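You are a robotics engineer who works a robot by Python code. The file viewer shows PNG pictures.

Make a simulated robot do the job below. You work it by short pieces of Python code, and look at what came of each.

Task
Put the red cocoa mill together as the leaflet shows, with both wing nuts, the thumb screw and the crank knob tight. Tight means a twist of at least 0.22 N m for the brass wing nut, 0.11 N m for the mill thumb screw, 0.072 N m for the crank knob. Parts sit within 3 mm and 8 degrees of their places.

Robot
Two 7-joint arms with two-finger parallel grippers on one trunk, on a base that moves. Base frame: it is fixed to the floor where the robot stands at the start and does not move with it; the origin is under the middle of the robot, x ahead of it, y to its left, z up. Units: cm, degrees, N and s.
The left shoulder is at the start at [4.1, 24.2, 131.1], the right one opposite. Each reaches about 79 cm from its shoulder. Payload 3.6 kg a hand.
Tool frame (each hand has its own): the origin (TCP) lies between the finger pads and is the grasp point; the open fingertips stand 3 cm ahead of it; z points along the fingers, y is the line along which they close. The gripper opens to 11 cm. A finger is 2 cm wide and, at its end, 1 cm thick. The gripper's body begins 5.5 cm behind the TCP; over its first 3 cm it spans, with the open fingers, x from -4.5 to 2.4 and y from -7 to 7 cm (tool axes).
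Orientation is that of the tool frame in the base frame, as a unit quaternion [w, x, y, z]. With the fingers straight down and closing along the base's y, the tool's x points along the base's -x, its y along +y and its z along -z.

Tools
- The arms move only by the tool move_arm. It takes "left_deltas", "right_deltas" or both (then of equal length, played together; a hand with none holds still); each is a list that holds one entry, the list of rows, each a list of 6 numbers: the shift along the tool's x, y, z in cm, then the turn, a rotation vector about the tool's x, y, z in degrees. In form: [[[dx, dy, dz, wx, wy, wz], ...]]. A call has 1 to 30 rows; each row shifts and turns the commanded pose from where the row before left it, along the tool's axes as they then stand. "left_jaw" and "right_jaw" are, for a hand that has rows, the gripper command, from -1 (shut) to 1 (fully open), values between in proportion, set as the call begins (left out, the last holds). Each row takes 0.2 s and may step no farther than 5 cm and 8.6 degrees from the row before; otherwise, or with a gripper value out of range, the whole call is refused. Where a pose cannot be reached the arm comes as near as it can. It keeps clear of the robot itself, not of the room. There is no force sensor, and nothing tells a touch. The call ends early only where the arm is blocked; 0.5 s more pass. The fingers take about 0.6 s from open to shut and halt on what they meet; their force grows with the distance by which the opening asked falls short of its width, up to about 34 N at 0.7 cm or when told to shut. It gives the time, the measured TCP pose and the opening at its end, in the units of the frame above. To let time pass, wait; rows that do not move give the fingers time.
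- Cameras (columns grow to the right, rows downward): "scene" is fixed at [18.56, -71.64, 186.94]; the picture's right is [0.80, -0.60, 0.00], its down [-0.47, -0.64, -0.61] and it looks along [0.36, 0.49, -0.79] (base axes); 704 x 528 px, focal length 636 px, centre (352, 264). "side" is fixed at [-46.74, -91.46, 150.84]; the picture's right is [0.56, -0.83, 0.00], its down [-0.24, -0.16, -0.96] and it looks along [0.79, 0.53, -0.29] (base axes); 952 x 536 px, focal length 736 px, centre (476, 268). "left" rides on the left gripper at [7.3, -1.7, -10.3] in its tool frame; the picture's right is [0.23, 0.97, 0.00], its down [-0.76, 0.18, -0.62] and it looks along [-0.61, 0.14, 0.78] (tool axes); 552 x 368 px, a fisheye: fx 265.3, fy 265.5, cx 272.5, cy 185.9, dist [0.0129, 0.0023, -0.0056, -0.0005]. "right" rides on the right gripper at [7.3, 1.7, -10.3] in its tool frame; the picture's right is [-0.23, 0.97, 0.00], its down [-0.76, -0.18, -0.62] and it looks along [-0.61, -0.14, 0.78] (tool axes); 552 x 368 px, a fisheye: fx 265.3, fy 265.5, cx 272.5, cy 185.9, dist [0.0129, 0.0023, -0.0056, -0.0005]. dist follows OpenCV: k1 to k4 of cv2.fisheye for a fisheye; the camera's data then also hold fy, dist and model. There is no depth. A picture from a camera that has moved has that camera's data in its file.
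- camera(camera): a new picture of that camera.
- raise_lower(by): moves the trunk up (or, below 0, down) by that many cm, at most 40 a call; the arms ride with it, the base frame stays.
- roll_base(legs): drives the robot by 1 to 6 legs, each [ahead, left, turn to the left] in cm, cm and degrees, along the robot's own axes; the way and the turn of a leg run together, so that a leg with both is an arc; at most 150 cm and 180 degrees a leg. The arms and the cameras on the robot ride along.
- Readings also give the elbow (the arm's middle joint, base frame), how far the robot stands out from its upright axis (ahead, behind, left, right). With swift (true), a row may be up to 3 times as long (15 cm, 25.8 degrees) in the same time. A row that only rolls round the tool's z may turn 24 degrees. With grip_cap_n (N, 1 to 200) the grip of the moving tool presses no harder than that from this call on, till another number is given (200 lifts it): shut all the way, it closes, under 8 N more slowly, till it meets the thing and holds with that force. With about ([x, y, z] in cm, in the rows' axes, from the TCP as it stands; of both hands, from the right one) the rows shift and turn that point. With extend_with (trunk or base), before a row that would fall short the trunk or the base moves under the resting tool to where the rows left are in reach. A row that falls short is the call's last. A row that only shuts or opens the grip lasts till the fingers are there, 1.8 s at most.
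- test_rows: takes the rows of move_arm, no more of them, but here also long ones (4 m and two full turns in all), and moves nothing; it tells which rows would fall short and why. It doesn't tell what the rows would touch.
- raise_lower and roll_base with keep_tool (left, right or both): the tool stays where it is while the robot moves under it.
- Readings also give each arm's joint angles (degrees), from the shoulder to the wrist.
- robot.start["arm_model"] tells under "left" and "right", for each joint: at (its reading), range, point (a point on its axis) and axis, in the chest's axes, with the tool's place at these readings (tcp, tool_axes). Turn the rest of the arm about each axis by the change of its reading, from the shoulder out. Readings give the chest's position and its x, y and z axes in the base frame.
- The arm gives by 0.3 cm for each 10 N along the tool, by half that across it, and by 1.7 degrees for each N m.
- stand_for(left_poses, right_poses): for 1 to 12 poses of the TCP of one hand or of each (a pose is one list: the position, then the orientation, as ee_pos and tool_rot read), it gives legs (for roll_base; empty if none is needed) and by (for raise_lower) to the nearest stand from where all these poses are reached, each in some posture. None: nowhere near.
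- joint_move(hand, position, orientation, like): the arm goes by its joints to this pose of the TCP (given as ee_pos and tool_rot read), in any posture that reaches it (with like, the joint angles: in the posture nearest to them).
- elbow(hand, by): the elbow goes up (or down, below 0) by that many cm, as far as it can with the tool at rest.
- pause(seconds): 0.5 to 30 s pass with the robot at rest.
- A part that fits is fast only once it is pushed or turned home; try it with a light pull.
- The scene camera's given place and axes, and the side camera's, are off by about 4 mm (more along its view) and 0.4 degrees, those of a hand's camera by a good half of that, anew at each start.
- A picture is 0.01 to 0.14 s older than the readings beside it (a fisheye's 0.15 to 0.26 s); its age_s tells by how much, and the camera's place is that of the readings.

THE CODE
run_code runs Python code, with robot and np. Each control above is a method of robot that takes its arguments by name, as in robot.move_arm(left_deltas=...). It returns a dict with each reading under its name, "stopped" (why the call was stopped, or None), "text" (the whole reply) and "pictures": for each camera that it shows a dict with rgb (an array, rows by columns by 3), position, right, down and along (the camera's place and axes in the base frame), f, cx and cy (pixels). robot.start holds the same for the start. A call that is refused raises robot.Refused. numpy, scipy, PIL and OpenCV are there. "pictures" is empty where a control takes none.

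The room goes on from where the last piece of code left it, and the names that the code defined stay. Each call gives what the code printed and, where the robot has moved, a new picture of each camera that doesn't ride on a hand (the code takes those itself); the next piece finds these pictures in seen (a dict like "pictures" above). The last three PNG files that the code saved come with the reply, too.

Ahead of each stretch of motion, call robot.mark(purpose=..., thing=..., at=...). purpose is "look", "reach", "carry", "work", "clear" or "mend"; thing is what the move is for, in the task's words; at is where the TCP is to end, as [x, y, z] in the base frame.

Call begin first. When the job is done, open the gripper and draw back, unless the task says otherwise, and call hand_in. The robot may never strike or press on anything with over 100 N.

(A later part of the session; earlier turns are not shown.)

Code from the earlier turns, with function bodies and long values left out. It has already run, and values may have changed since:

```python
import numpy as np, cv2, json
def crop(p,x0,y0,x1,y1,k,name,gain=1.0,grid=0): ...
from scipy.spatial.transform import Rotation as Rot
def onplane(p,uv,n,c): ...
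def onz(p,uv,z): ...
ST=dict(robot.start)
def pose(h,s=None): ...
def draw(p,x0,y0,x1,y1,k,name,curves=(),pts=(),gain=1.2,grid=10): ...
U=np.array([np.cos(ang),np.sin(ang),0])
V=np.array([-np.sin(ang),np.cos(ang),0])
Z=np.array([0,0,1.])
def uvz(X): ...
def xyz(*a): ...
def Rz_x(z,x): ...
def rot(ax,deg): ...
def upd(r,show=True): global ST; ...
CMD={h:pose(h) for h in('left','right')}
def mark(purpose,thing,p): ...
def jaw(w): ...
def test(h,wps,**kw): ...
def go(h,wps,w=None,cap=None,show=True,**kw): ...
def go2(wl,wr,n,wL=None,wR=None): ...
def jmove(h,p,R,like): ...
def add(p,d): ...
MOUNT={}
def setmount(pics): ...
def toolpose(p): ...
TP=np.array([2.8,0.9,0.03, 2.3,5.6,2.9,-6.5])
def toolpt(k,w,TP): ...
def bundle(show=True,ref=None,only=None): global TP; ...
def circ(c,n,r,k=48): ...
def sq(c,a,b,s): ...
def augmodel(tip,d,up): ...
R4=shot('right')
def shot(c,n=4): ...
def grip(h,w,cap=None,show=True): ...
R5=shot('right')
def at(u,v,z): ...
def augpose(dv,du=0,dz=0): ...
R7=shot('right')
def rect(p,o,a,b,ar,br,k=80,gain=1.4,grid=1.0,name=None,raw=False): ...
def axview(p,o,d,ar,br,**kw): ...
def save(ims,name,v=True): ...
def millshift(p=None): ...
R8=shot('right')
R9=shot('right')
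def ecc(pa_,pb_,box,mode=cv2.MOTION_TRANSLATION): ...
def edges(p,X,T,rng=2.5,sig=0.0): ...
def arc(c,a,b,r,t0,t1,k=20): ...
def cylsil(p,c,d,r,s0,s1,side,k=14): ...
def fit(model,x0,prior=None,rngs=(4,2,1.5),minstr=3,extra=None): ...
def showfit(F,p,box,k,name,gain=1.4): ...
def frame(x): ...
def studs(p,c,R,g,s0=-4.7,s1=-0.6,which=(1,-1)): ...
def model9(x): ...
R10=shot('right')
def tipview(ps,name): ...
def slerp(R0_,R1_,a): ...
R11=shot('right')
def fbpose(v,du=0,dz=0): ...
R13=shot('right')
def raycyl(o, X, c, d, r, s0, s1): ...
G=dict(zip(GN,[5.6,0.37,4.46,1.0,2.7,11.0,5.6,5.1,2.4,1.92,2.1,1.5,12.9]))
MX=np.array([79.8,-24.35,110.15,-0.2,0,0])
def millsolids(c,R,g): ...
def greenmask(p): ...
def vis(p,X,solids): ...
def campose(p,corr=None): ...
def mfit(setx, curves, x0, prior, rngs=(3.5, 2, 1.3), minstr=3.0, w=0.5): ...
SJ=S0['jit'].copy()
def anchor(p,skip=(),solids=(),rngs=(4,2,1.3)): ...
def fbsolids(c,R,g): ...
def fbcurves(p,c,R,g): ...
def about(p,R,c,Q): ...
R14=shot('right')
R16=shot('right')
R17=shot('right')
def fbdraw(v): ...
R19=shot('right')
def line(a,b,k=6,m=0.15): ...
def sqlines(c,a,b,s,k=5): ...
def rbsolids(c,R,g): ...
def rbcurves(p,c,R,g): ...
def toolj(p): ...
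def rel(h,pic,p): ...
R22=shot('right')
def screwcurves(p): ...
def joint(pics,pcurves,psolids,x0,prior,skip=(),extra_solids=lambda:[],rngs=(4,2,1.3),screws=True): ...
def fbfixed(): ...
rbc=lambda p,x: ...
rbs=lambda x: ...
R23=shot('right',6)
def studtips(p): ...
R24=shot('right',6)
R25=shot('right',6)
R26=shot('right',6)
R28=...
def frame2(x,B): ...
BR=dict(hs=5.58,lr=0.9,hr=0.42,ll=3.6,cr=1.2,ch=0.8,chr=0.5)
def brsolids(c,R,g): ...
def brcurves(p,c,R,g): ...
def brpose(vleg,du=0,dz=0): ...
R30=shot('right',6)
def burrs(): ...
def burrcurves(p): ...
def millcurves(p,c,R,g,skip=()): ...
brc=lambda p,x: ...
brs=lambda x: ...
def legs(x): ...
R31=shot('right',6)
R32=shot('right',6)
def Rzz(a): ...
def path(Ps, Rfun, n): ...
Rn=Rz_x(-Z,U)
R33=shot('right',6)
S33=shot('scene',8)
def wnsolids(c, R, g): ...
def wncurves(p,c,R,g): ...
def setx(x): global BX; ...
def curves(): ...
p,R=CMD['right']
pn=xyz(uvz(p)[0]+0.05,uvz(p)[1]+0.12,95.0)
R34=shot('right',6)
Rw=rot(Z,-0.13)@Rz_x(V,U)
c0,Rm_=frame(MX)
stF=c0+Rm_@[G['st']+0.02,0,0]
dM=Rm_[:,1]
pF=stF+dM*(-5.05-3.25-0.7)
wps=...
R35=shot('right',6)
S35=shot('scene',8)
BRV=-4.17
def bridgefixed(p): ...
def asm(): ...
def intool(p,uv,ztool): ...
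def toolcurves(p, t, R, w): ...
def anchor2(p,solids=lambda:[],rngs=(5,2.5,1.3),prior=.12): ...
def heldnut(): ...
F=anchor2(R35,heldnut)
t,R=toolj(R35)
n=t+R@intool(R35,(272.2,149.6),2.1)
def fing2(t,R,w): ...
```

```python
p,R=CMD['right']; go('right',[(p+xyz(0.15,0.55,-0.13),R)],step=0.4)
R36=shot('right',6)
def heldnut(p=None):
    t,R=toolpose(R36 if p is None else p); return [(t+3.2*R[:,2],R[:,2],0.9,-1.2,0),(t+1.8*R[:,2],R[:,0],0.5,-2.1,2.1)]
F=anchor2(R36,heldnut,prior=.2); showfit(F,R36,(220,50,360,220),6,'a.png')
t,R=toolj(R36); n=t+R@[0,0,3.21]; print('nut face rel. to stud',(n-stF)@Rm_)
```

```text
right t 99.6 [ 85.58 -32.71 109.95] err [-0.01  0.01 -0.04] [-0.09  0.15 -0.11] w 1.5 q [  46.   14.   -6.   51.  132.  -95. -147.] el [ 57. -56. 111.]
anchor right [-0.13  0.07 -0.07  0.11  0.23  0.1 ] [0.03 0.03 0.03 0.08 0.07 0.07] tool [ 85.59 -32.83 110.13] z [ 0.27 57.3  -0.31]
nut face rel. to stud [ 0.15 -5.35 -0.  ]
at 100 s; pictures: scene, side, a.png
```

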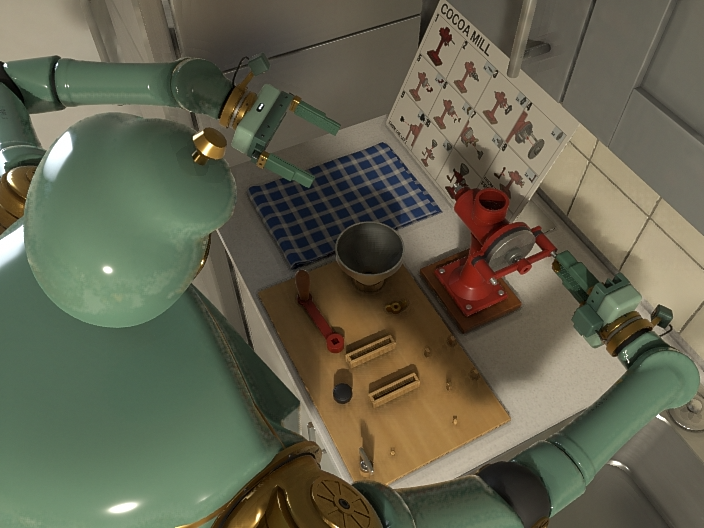

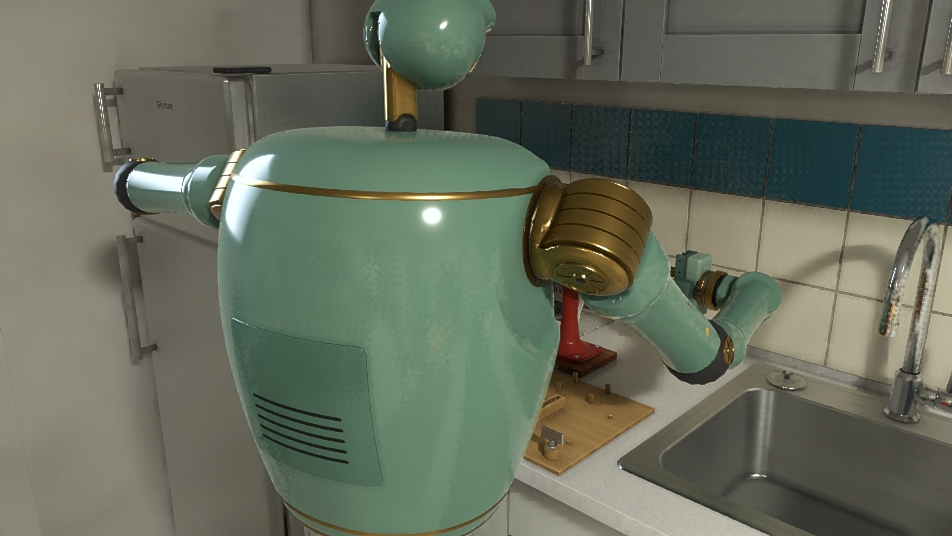

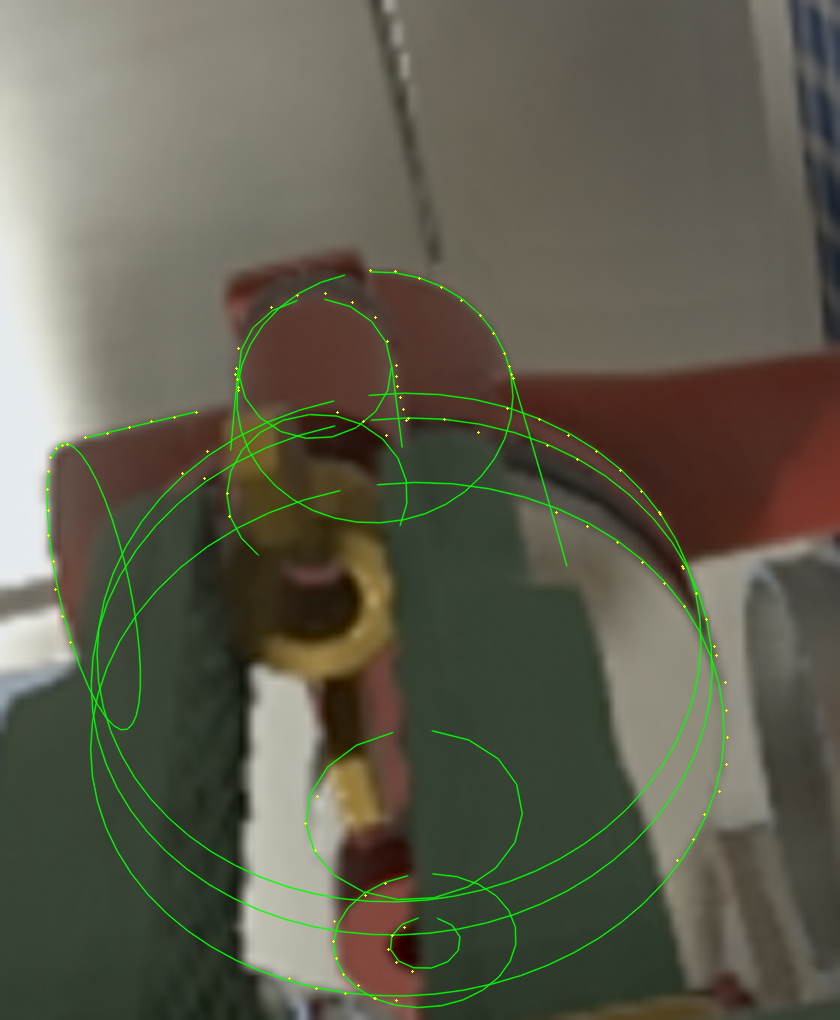

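```python
p,R=CMD['right']; mark('work','first brass wing nut: screw it on',p+xyz(-0.1,1.2,0))
go('right',[(p+xyz(-0.1,0.15,0),R),(p+xyz(-0.1,0.8,0),R)],step=0.17)
R37=shot('right',6); S37=shot('scene',8)
F=anchor2(R37,lambda:heldnut(R37),prior=.2); showfit(F,R37,(220,50,360,220),6,'a.png')
t,R=toolj(R37); n=t+R@[0,0,3.21]; print('nut face rel. to stud',(n-stF)@Rm_)
crop(S37,530,225,600,300,12,'b.png',1.4);
```

```text
right t 100.9 [ 85.48 -32.48 109.88] err [-0.01 -0.56 -0.11] [-0.09  0.15 -0.11] w 1.5 q [  46.   14.   -6.   51.  132.  -95. -148.] el [ 57. -56. 111.]
anchor right [-0.2   0.01 -0.12 -0.02  0.19 -0.08] [0.03 0.03 0.03 0.08 0.07 0.07] tool [ 85.49 -32.5  110.07] z [ 0.19 57.3  -0.31]
nut face rel. to stud [ 0.05 -5.01 -0.06]
at 101 s; pictures: scene, side, a.png, b.png
```

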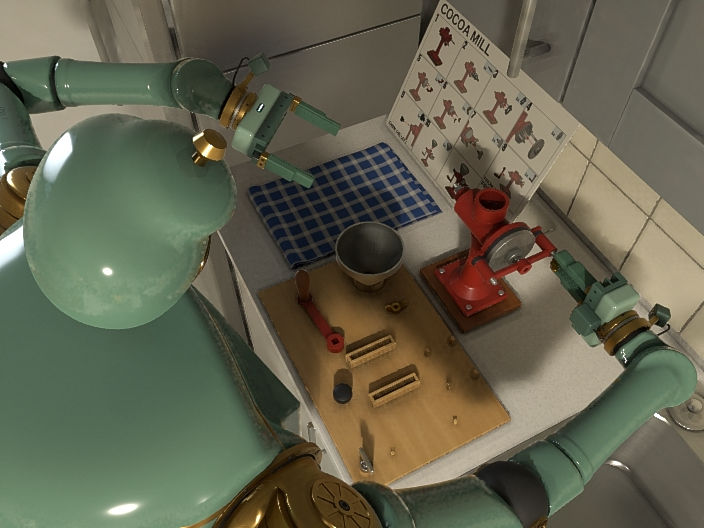

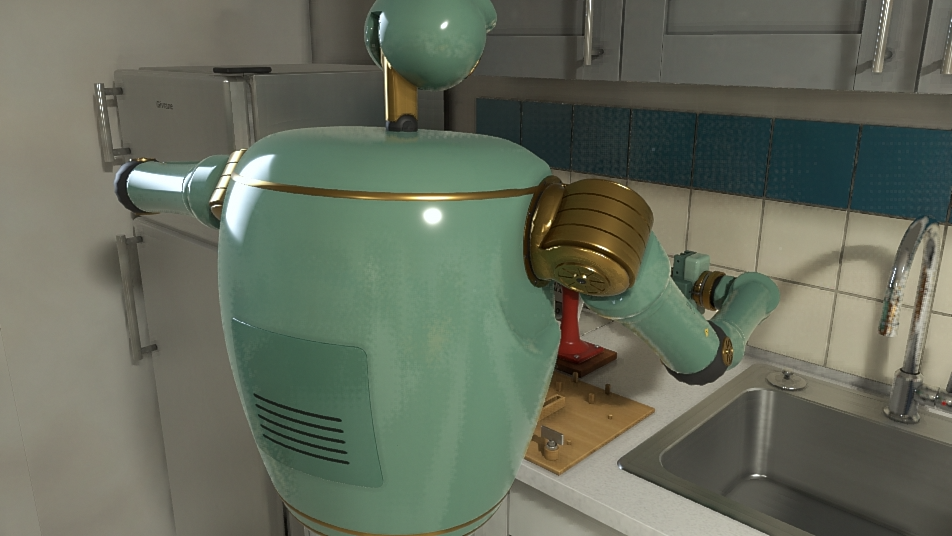

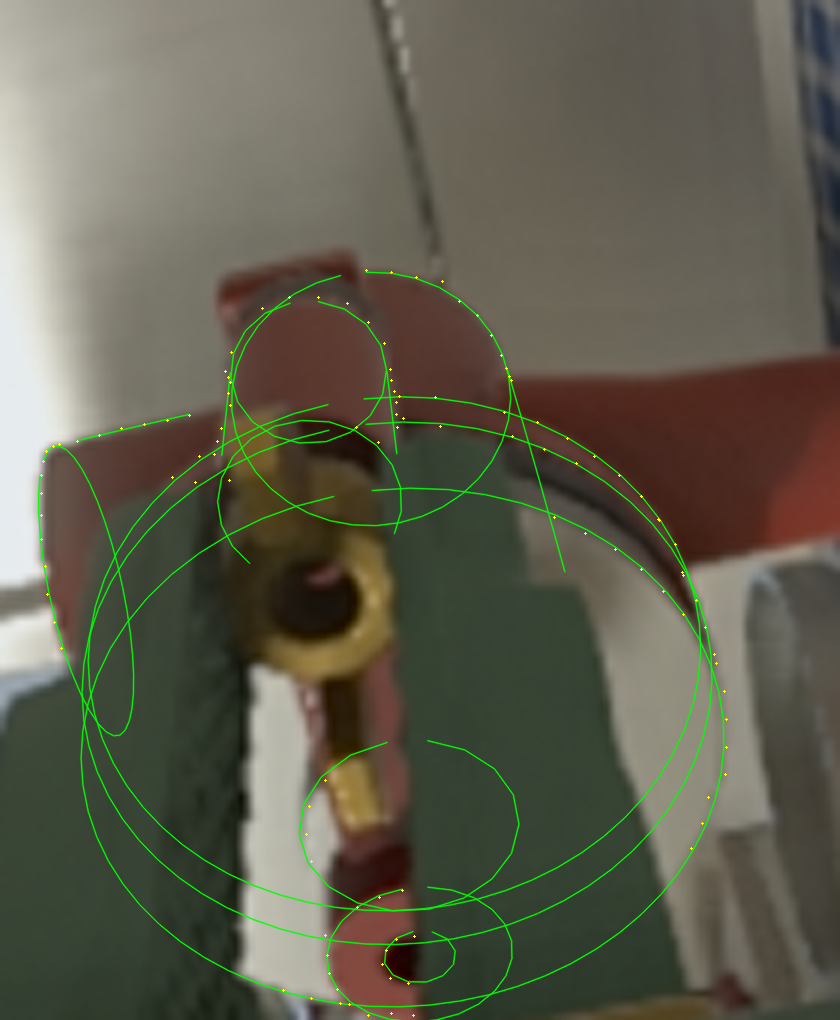

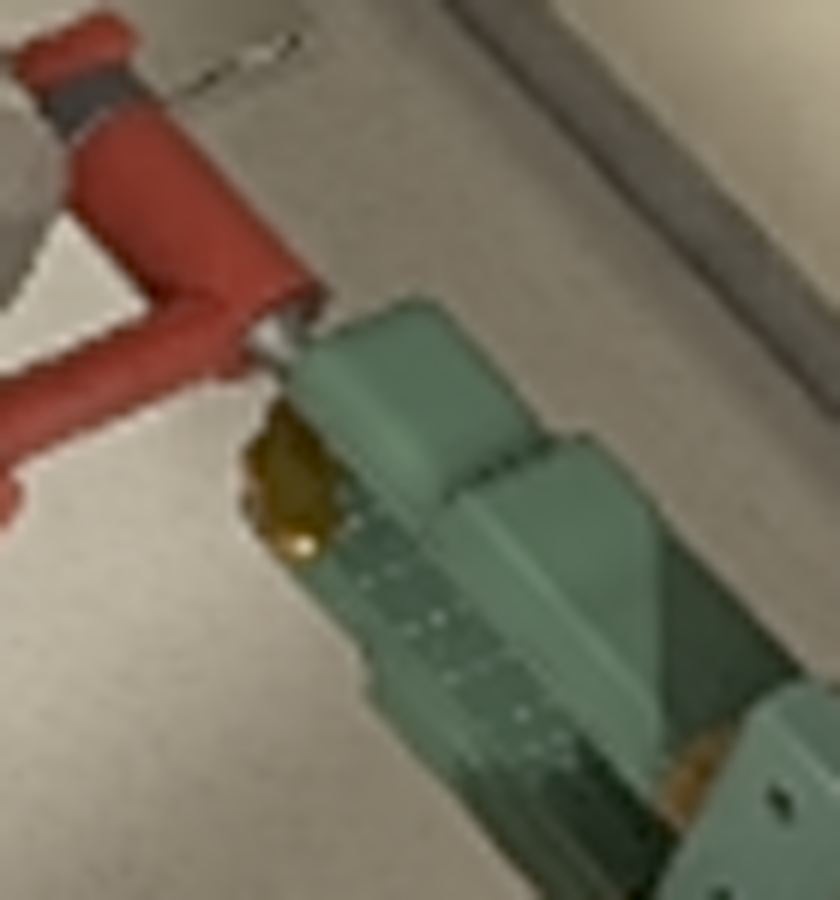

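```python
def spin(h,deg,adv=0.0,per=20.0,w=None,cap=None,show=True):
    p,R=CMD[h]; n=max(1,int(np.ceil(abs(deg)/per)))
    rows=[[0,0,adv/n,0,0,deg/n]]*n
    a={h+'_deltas':[rows]}
    if w is not None: a[h+'_jaw']=jaw(w)
    if cap is not None: a['grip_cap_n']=cap
    r=upd(robot.move_arm(**a),False); CMD[h]=(p+R[:,2]*adv,R@Rzz(deg))
    pm,Rm2=pose(h); ep=pm-CMD[h][0]; er=np.degrees(Rot.from_matrix(Rm2@CMD[h][1].T).as_rotvec())
    if r['stopped'] or 'short' in r['text']: print('!!',r['stopped'],r['text'][:500])
    if show: print('spin',deg,'t',ST['clock'],uvz(pm),'err',uvz(ep),uvz(er),'w',ST[h+'_gripper_width'],'q',np.round(ST[h+'_joint angles']))
    return r
p,R=CMD['right']; go('right',[(p+xyz(-0.04,-0.15,0.05),R)])
spin('right',180,0,8.5)
R38=shot('right',6); S38=shot('scene',8)
F=anchor2(R38,lambda:heldnut(R38),prior=.2); showfit(F,R38,(200,50,400,220),5,'a.png')
t,R=toolj(R38); n=t+R@[0,0,3.21]; print('nut face rel. to stud',(n-stF)@Rm_)
save([crop(q,530,225,600,300,10,'b.png',1.4) for q in(S37,S38)],'b.png',False)
```

```text
right t 101.4 [ 85.47 -32.48 109.89] err [ 0.02 -0.41 -0.15] [-0.17  0.07 -0.02] w 1.5 q [  46.   14.   -6.   51.  132.  -95. -147.] el [ 57. -56. 111.]
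spin 180 t 106.2 [ 85.47 -32.   109.94] err [ 0.02  0.07 -0.1 ] [-0.12  0.48 -0.11] w 1.5 q [ 48.  21. -24.  52. 145. -84.  26.]
code36:18: RuntimeWarning: invalid value encountered in sqrt
  o=r*(cc*e1+side*np.sqrt(1-cc*cc)*e2); return c+o+np.linspace(s0,s1,k)[:,None]*d,np.tile(d,(k,1))
code42:34: RuntimeWarning: invalid value encountered in cast
  iu=np.clip(np.round(uv).astype(int),0,[W_-1,H_-1]); ok&=~greenmask(p)[iu[:,1],iu[:,0]]
anchor right [-0.19 -0.12  0.33  0.03  0.1  -0.05] [0.02 0.03 0.03 0.1  0.08 0.09] tool [ 85.57 -31.66 110.  ] z [ 0.27 57.3  -0.04]
nut face rel. to stud [ 0.13 -4.18 -0.11]
at 106 s; pictures: scene, side, a.png, b.png
```

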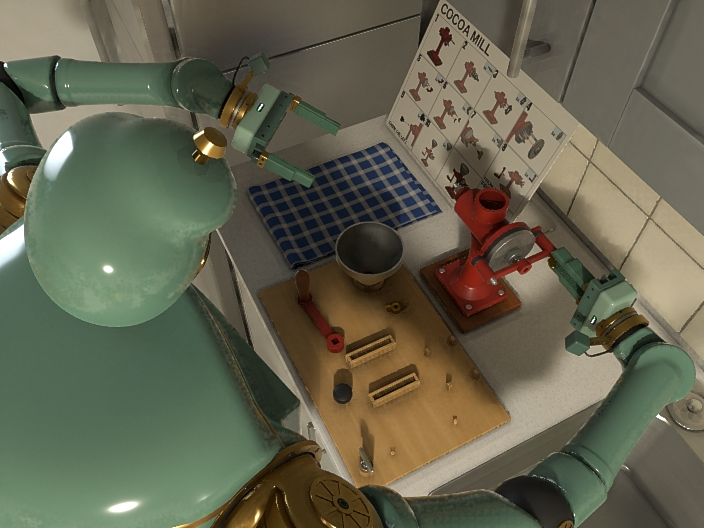

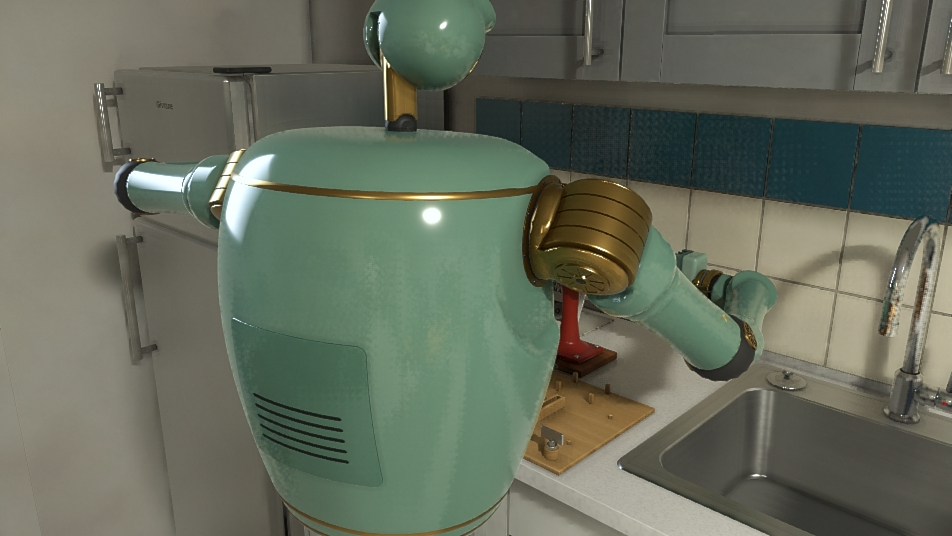

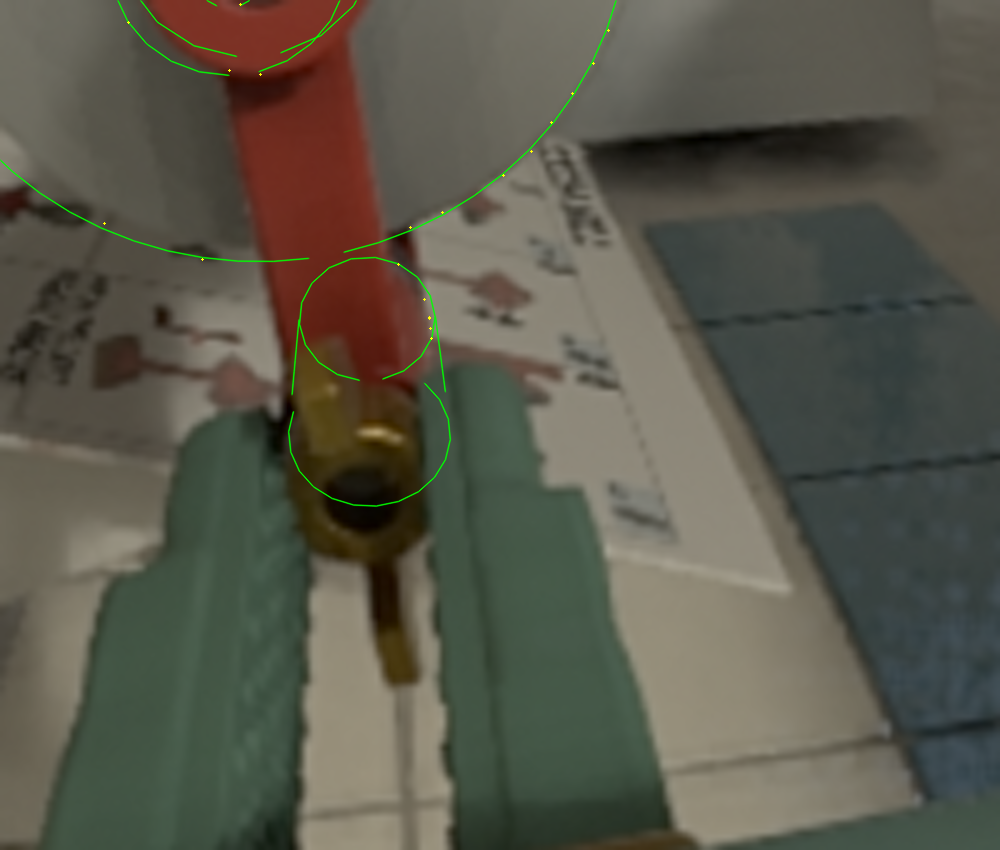

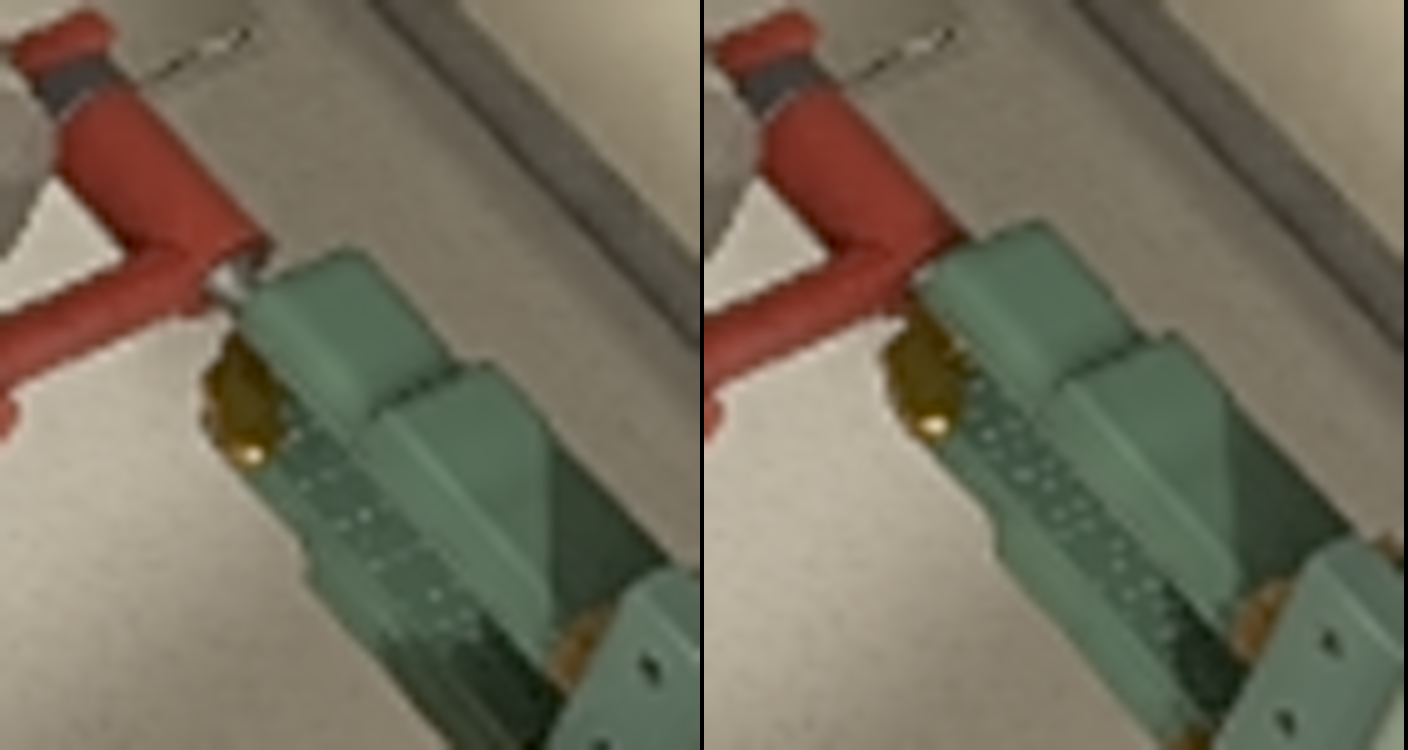

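```python
spin('right',45,0.3,8.5)
S39=shot('scene',8); R39=shot('right',4)
spin('right',90,0.0,8.5)
S40=shot('scene',8); R40=shot('right',4)
save([crop(q,530,225,600,300,7,'b.png',1.4) for q in(S39,S40)],'b.png',False)
save([crop(q,210,70,340,210,5,'a.png',1.5) for q in(R39,R40)],'a.png',False)
```

```text
spin 45 t 107.7 [ 85.46 -31.98 109.9 ] err [ 0.01 -0.21 -0.14] [-0.12  0.22 -0.16] w 1.5 q [ 49.  22. -27.  52. 147. -82.  69.]
spin 90 t 110.2 [ 85.4  -31.95 109.95] err [-0.06 -0.18 -0.09] [-0.22  0.19  0.15] w 1.5 q [ 50.  24. -32.  52. 152. -80. 157.]
at 110 s; pictures: scene, side, b.png, a.png
```

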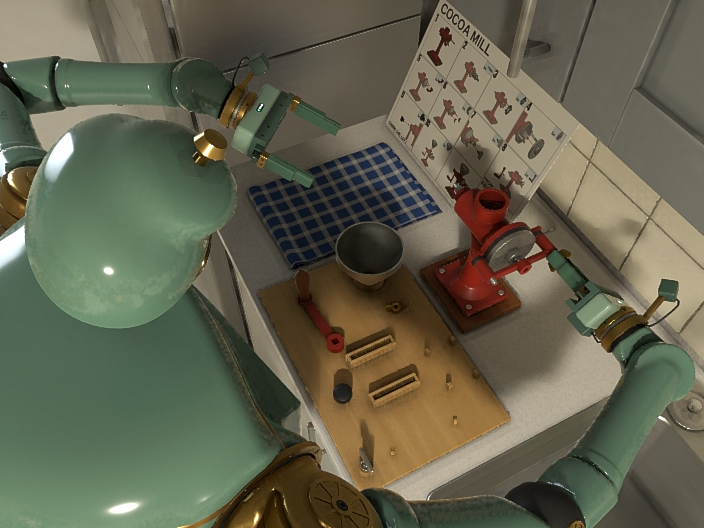

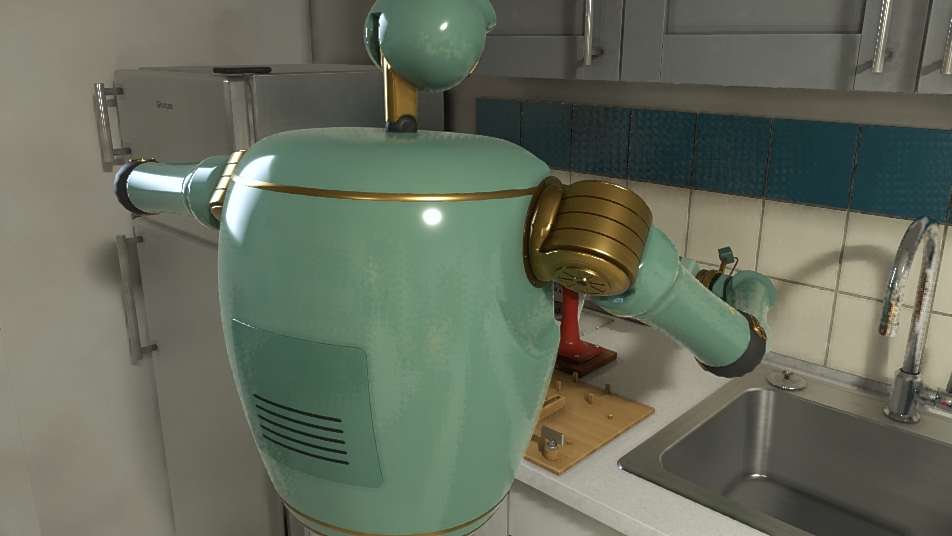

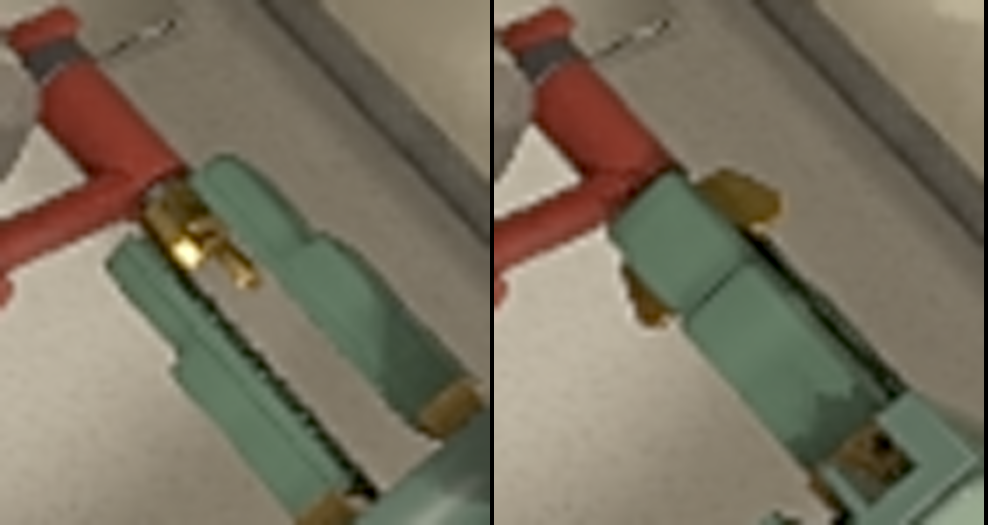

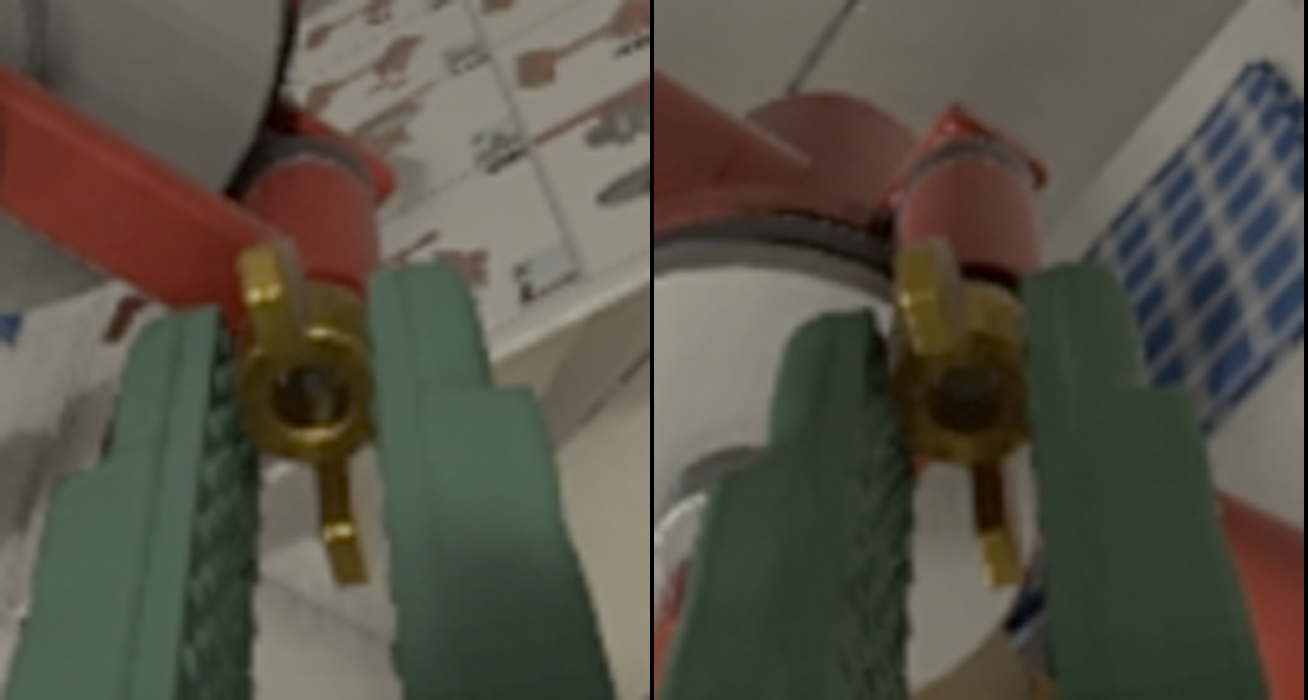

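```python
for q in(S37,S38,S39,S40,S33): q['jit']=SJ
save([axview(q,stF,dM,(-8,-2),(-1.5,1.5),k=150,grid=0.25,gain=1.5) for q in(S33,S39)],'a.png')
def wings(p):
    # angle of the wings in the hand, from the two bright wing ends
    f=p['f32']; y=(f[...,0]-f[...,2])*(f[...,1]>0.55*f[...,0]); out=[]
    for (x0,y0,x1,y1) in((245,112,295,129),(258,176,298,192)):
        w=np.clip(y[y0:y1,x0:x1]-0.6*y[y0:y1,x0:x1].max(),0,None); yy,xx=np.mgrid[y0:y1,x0:x1]; out.append(np.array([(w*xx).sum(),(w*yy).sum()])/w.sum())
    a,b=[intool(p,uv,1.1) for uv in out]; return round(float(np.degrees(np.arctan2(a[1]-b[1],a[0]-b[0]))),1)
print([wings(q) for q in(R35,R36,R37,R38,R39,R40)])
print(robot.test_rows(right_deltas=[[[0,0,0,0,0,-20]]*18])['text'])
```

```text
scene up = [ 0.81 -0.    0.58]
scene up = [ 0.81 -0.    0.58]
[-0.4, -0.6, -0.1, 5.4, -1.0, 0.1]
right hand would fall short: row 18 (row 18: joint 7 at its end (1 is at the shoulder); short by 0.1 cm and 7.0 degrees; another posture of the arm reaches the last pose; with extend_with the robot looks for a place from which the rows are in reach)
at 110 s; pictures: scene, side, a.png
```

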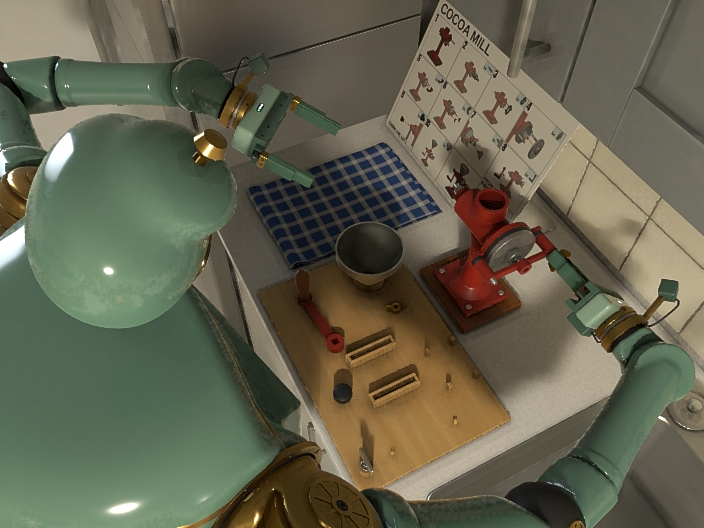

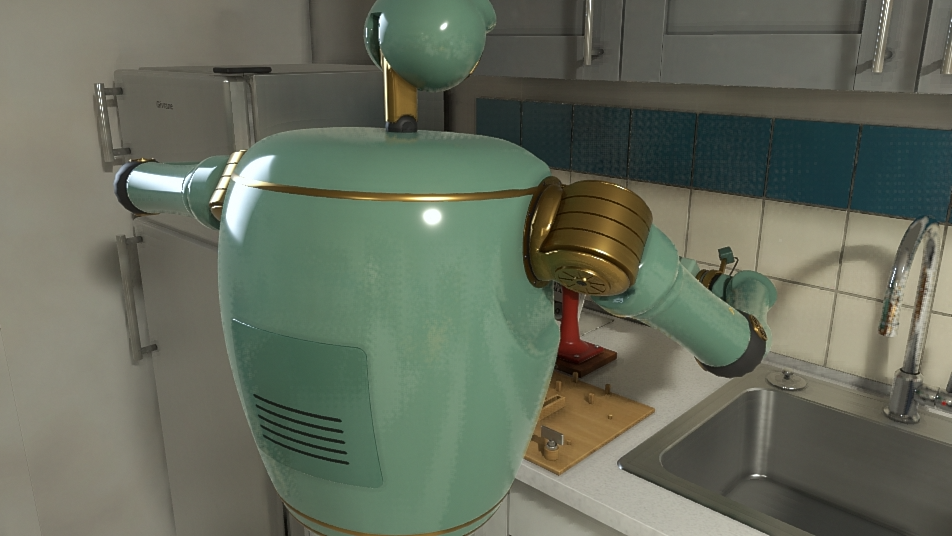

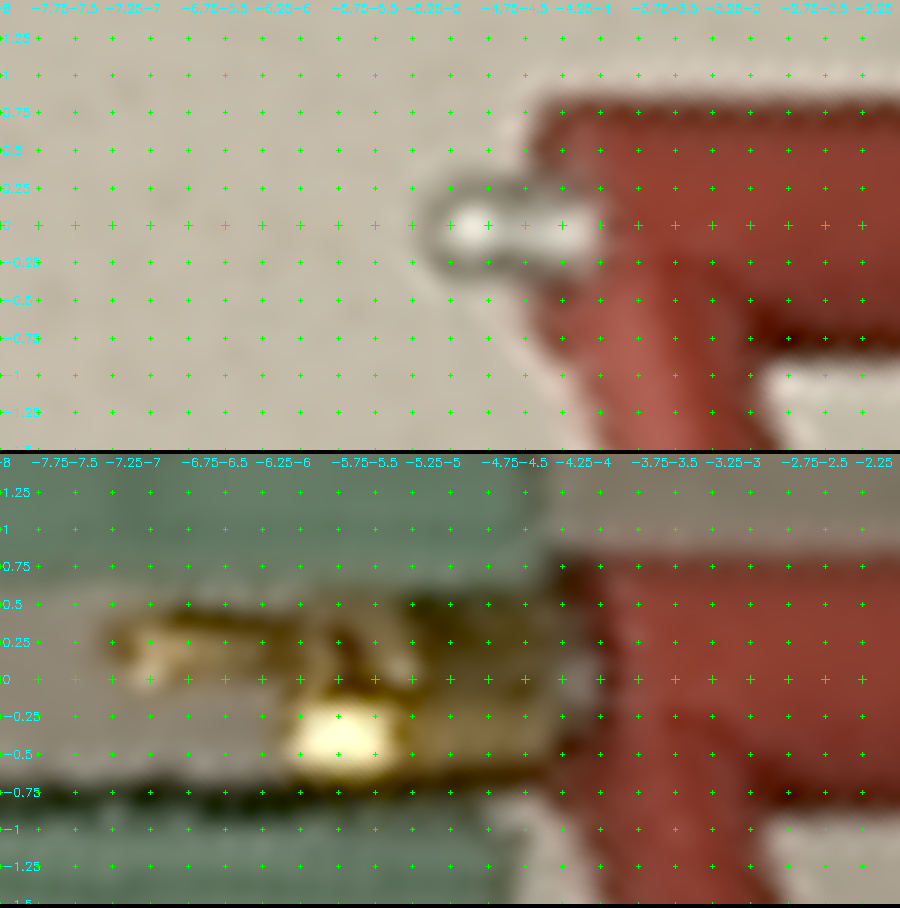

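```python
pr=shot('right'); pl=shot('left'); ps=shot('scene')
a=crop(pr,150,40,420,260,4,'a.png',gain=1.3,grid=20)
b=crop(pl,0,0,552,368,2,'b.png',gain=1.2)
print(wings(pr))
print(uvz(pose('right')[0]),uvz(CMD['right'][0]),uvz(CMD['right'][1][:,0]),uvz(CMD['right'][1][:,2]),ST['right_gripper_width'])
print(ps['rgb'].shape)
c=crop(ps,0,0,704,528,1.5,'c.png')
```

```text
0.1
[ 85.4  -31.95 109.95] [ 85.45 -31.77 110.04] [ 0.71 -0.    0.71] [0. 1. 0.] 1.5
(528, 704, 3)
at 110 s; pictures: a.png, b.png, c.png
```

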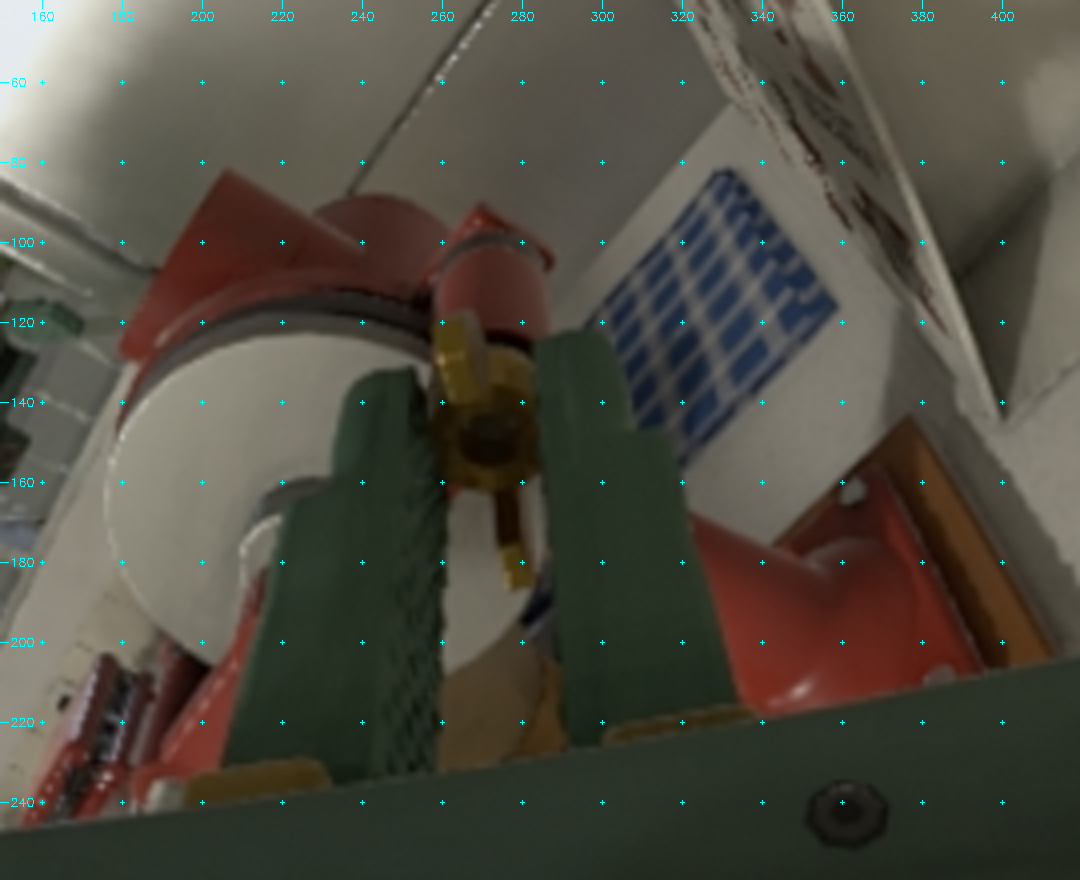

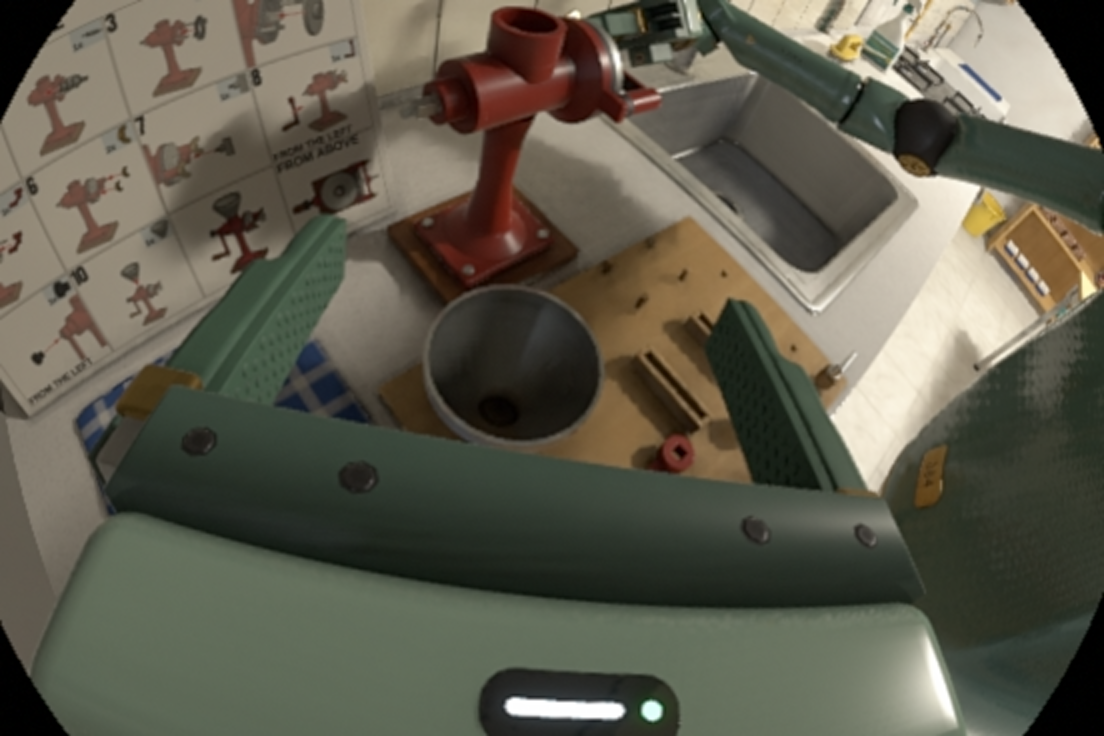

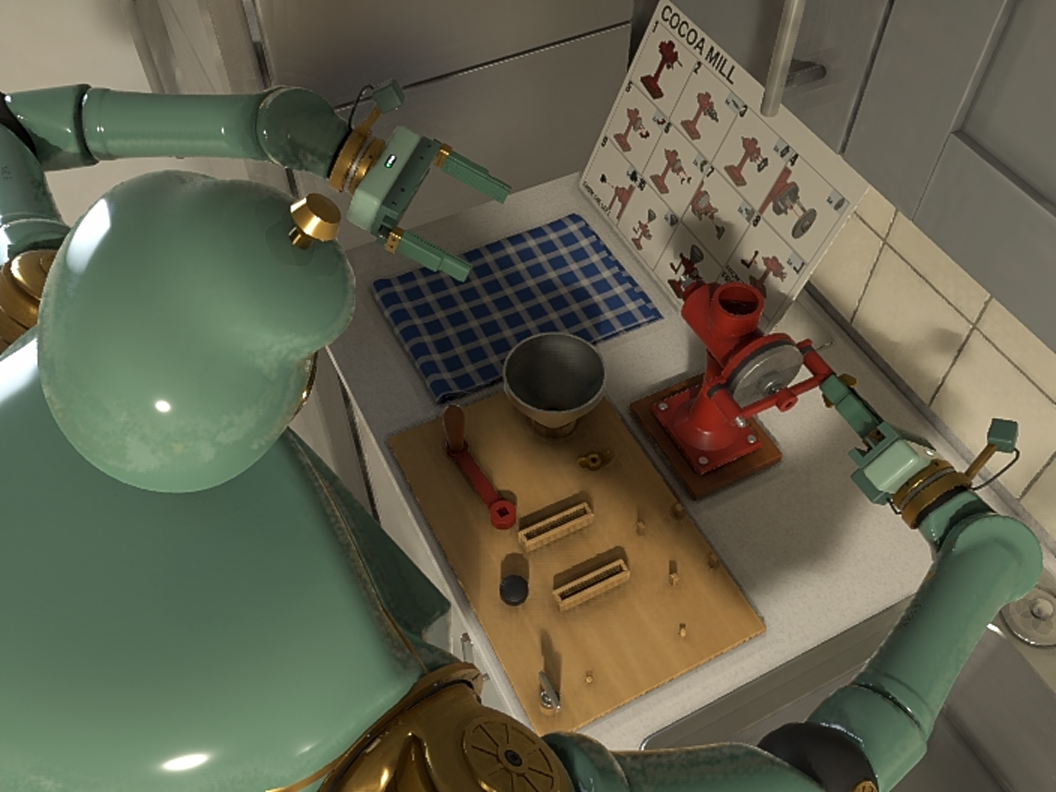

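```python
h='right'
mark('work','brass wing nut',CMD[h][0])
grip(h,5.2)
spin(h,-180,adv=-0.12,per=22.5)
p1=shot('right',2)
grip(h,0)
p2=shot('right',2)
spin(h,180,adv=0.07,per=22.5)
p3=shot('right',4)
print(wings(p1),wings(p2),wings(p3))
save([crop(q,190,70,350,230,4,'t.png',gain=1.3) for q in (p1,p2,p3)],'a.png',False)
```

```text
grip 5.17 [ 85.56 -31.95 109.95] None t 110.9
spin -180 t 112.9 [ 85.46 -31.85 109.79] err [ 0.01  0.04 -0.25] [ 0.06 -0.41 -0.19] w 5.17 q [ 46.  10.   1.  52. 126. -98. -10.]
grip 1.49 [ 85.5  -32.08 110.05] None t 113.6
spin 180 t 115.8 [ 85.51 -32.1  110.02] err [ 0.06 -0.28 -0.02] [ 0.08  0.29 -0.16] w 1.49 q [ 50.  24. -31.  52. 151. -80. 157.]
-3.1 -1.0 2.6
at 116 s; pictures: scene, side, t.png, a.png
```

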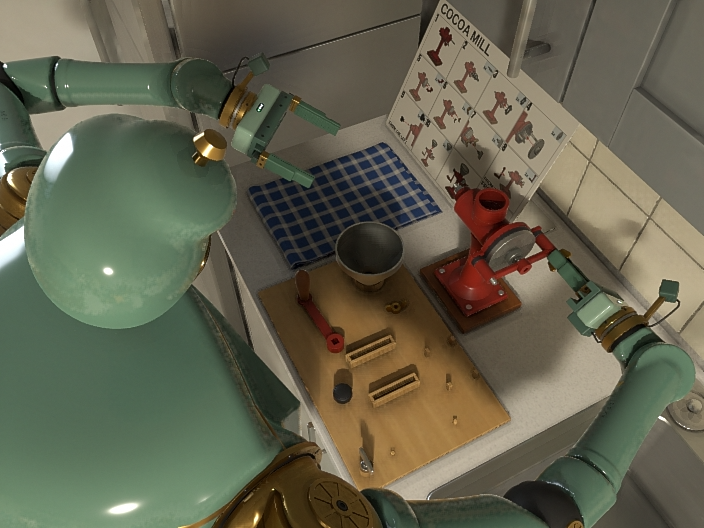

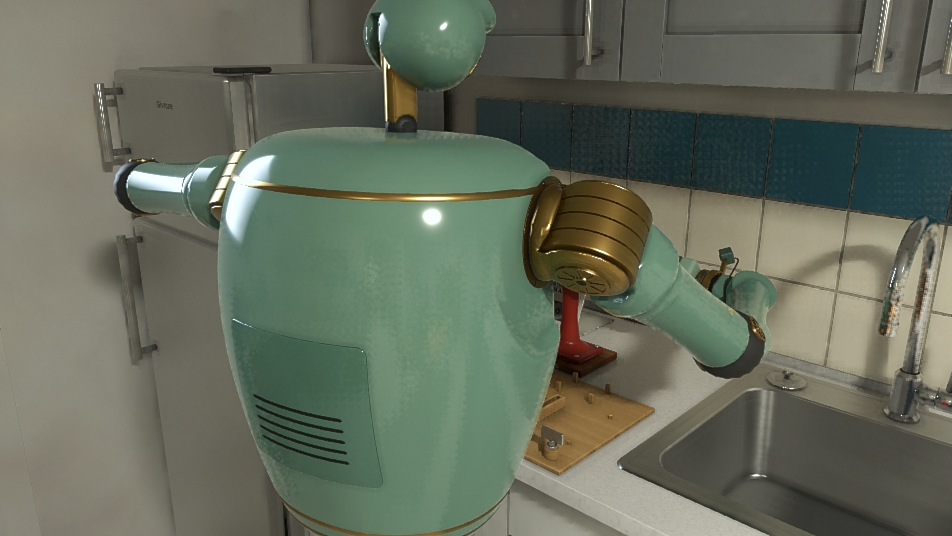

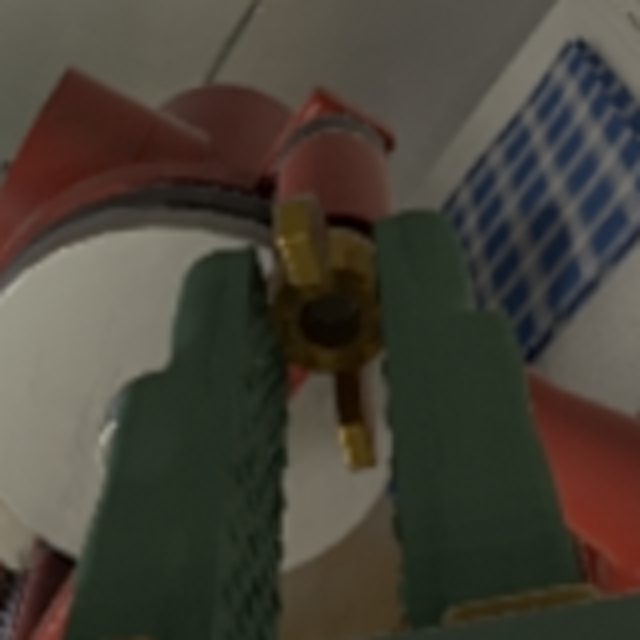

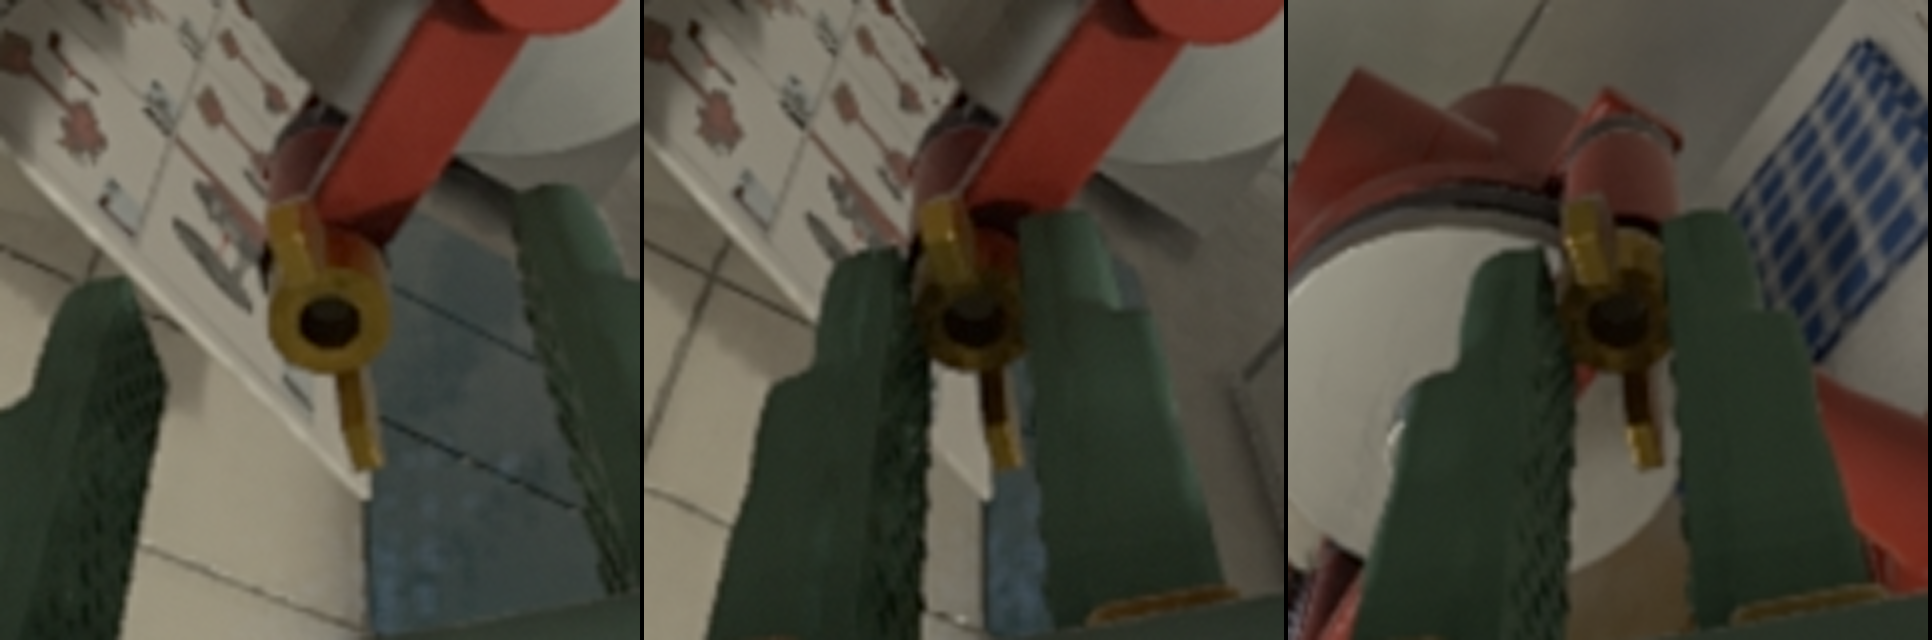

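```python
save([crop(q,240,85,310,170,12,'t.png',gain=1.6,grid=10) for q in (pr,p3)],'a.png',False)
```

```text
at 116 s; pictures: t.png, a.png
```

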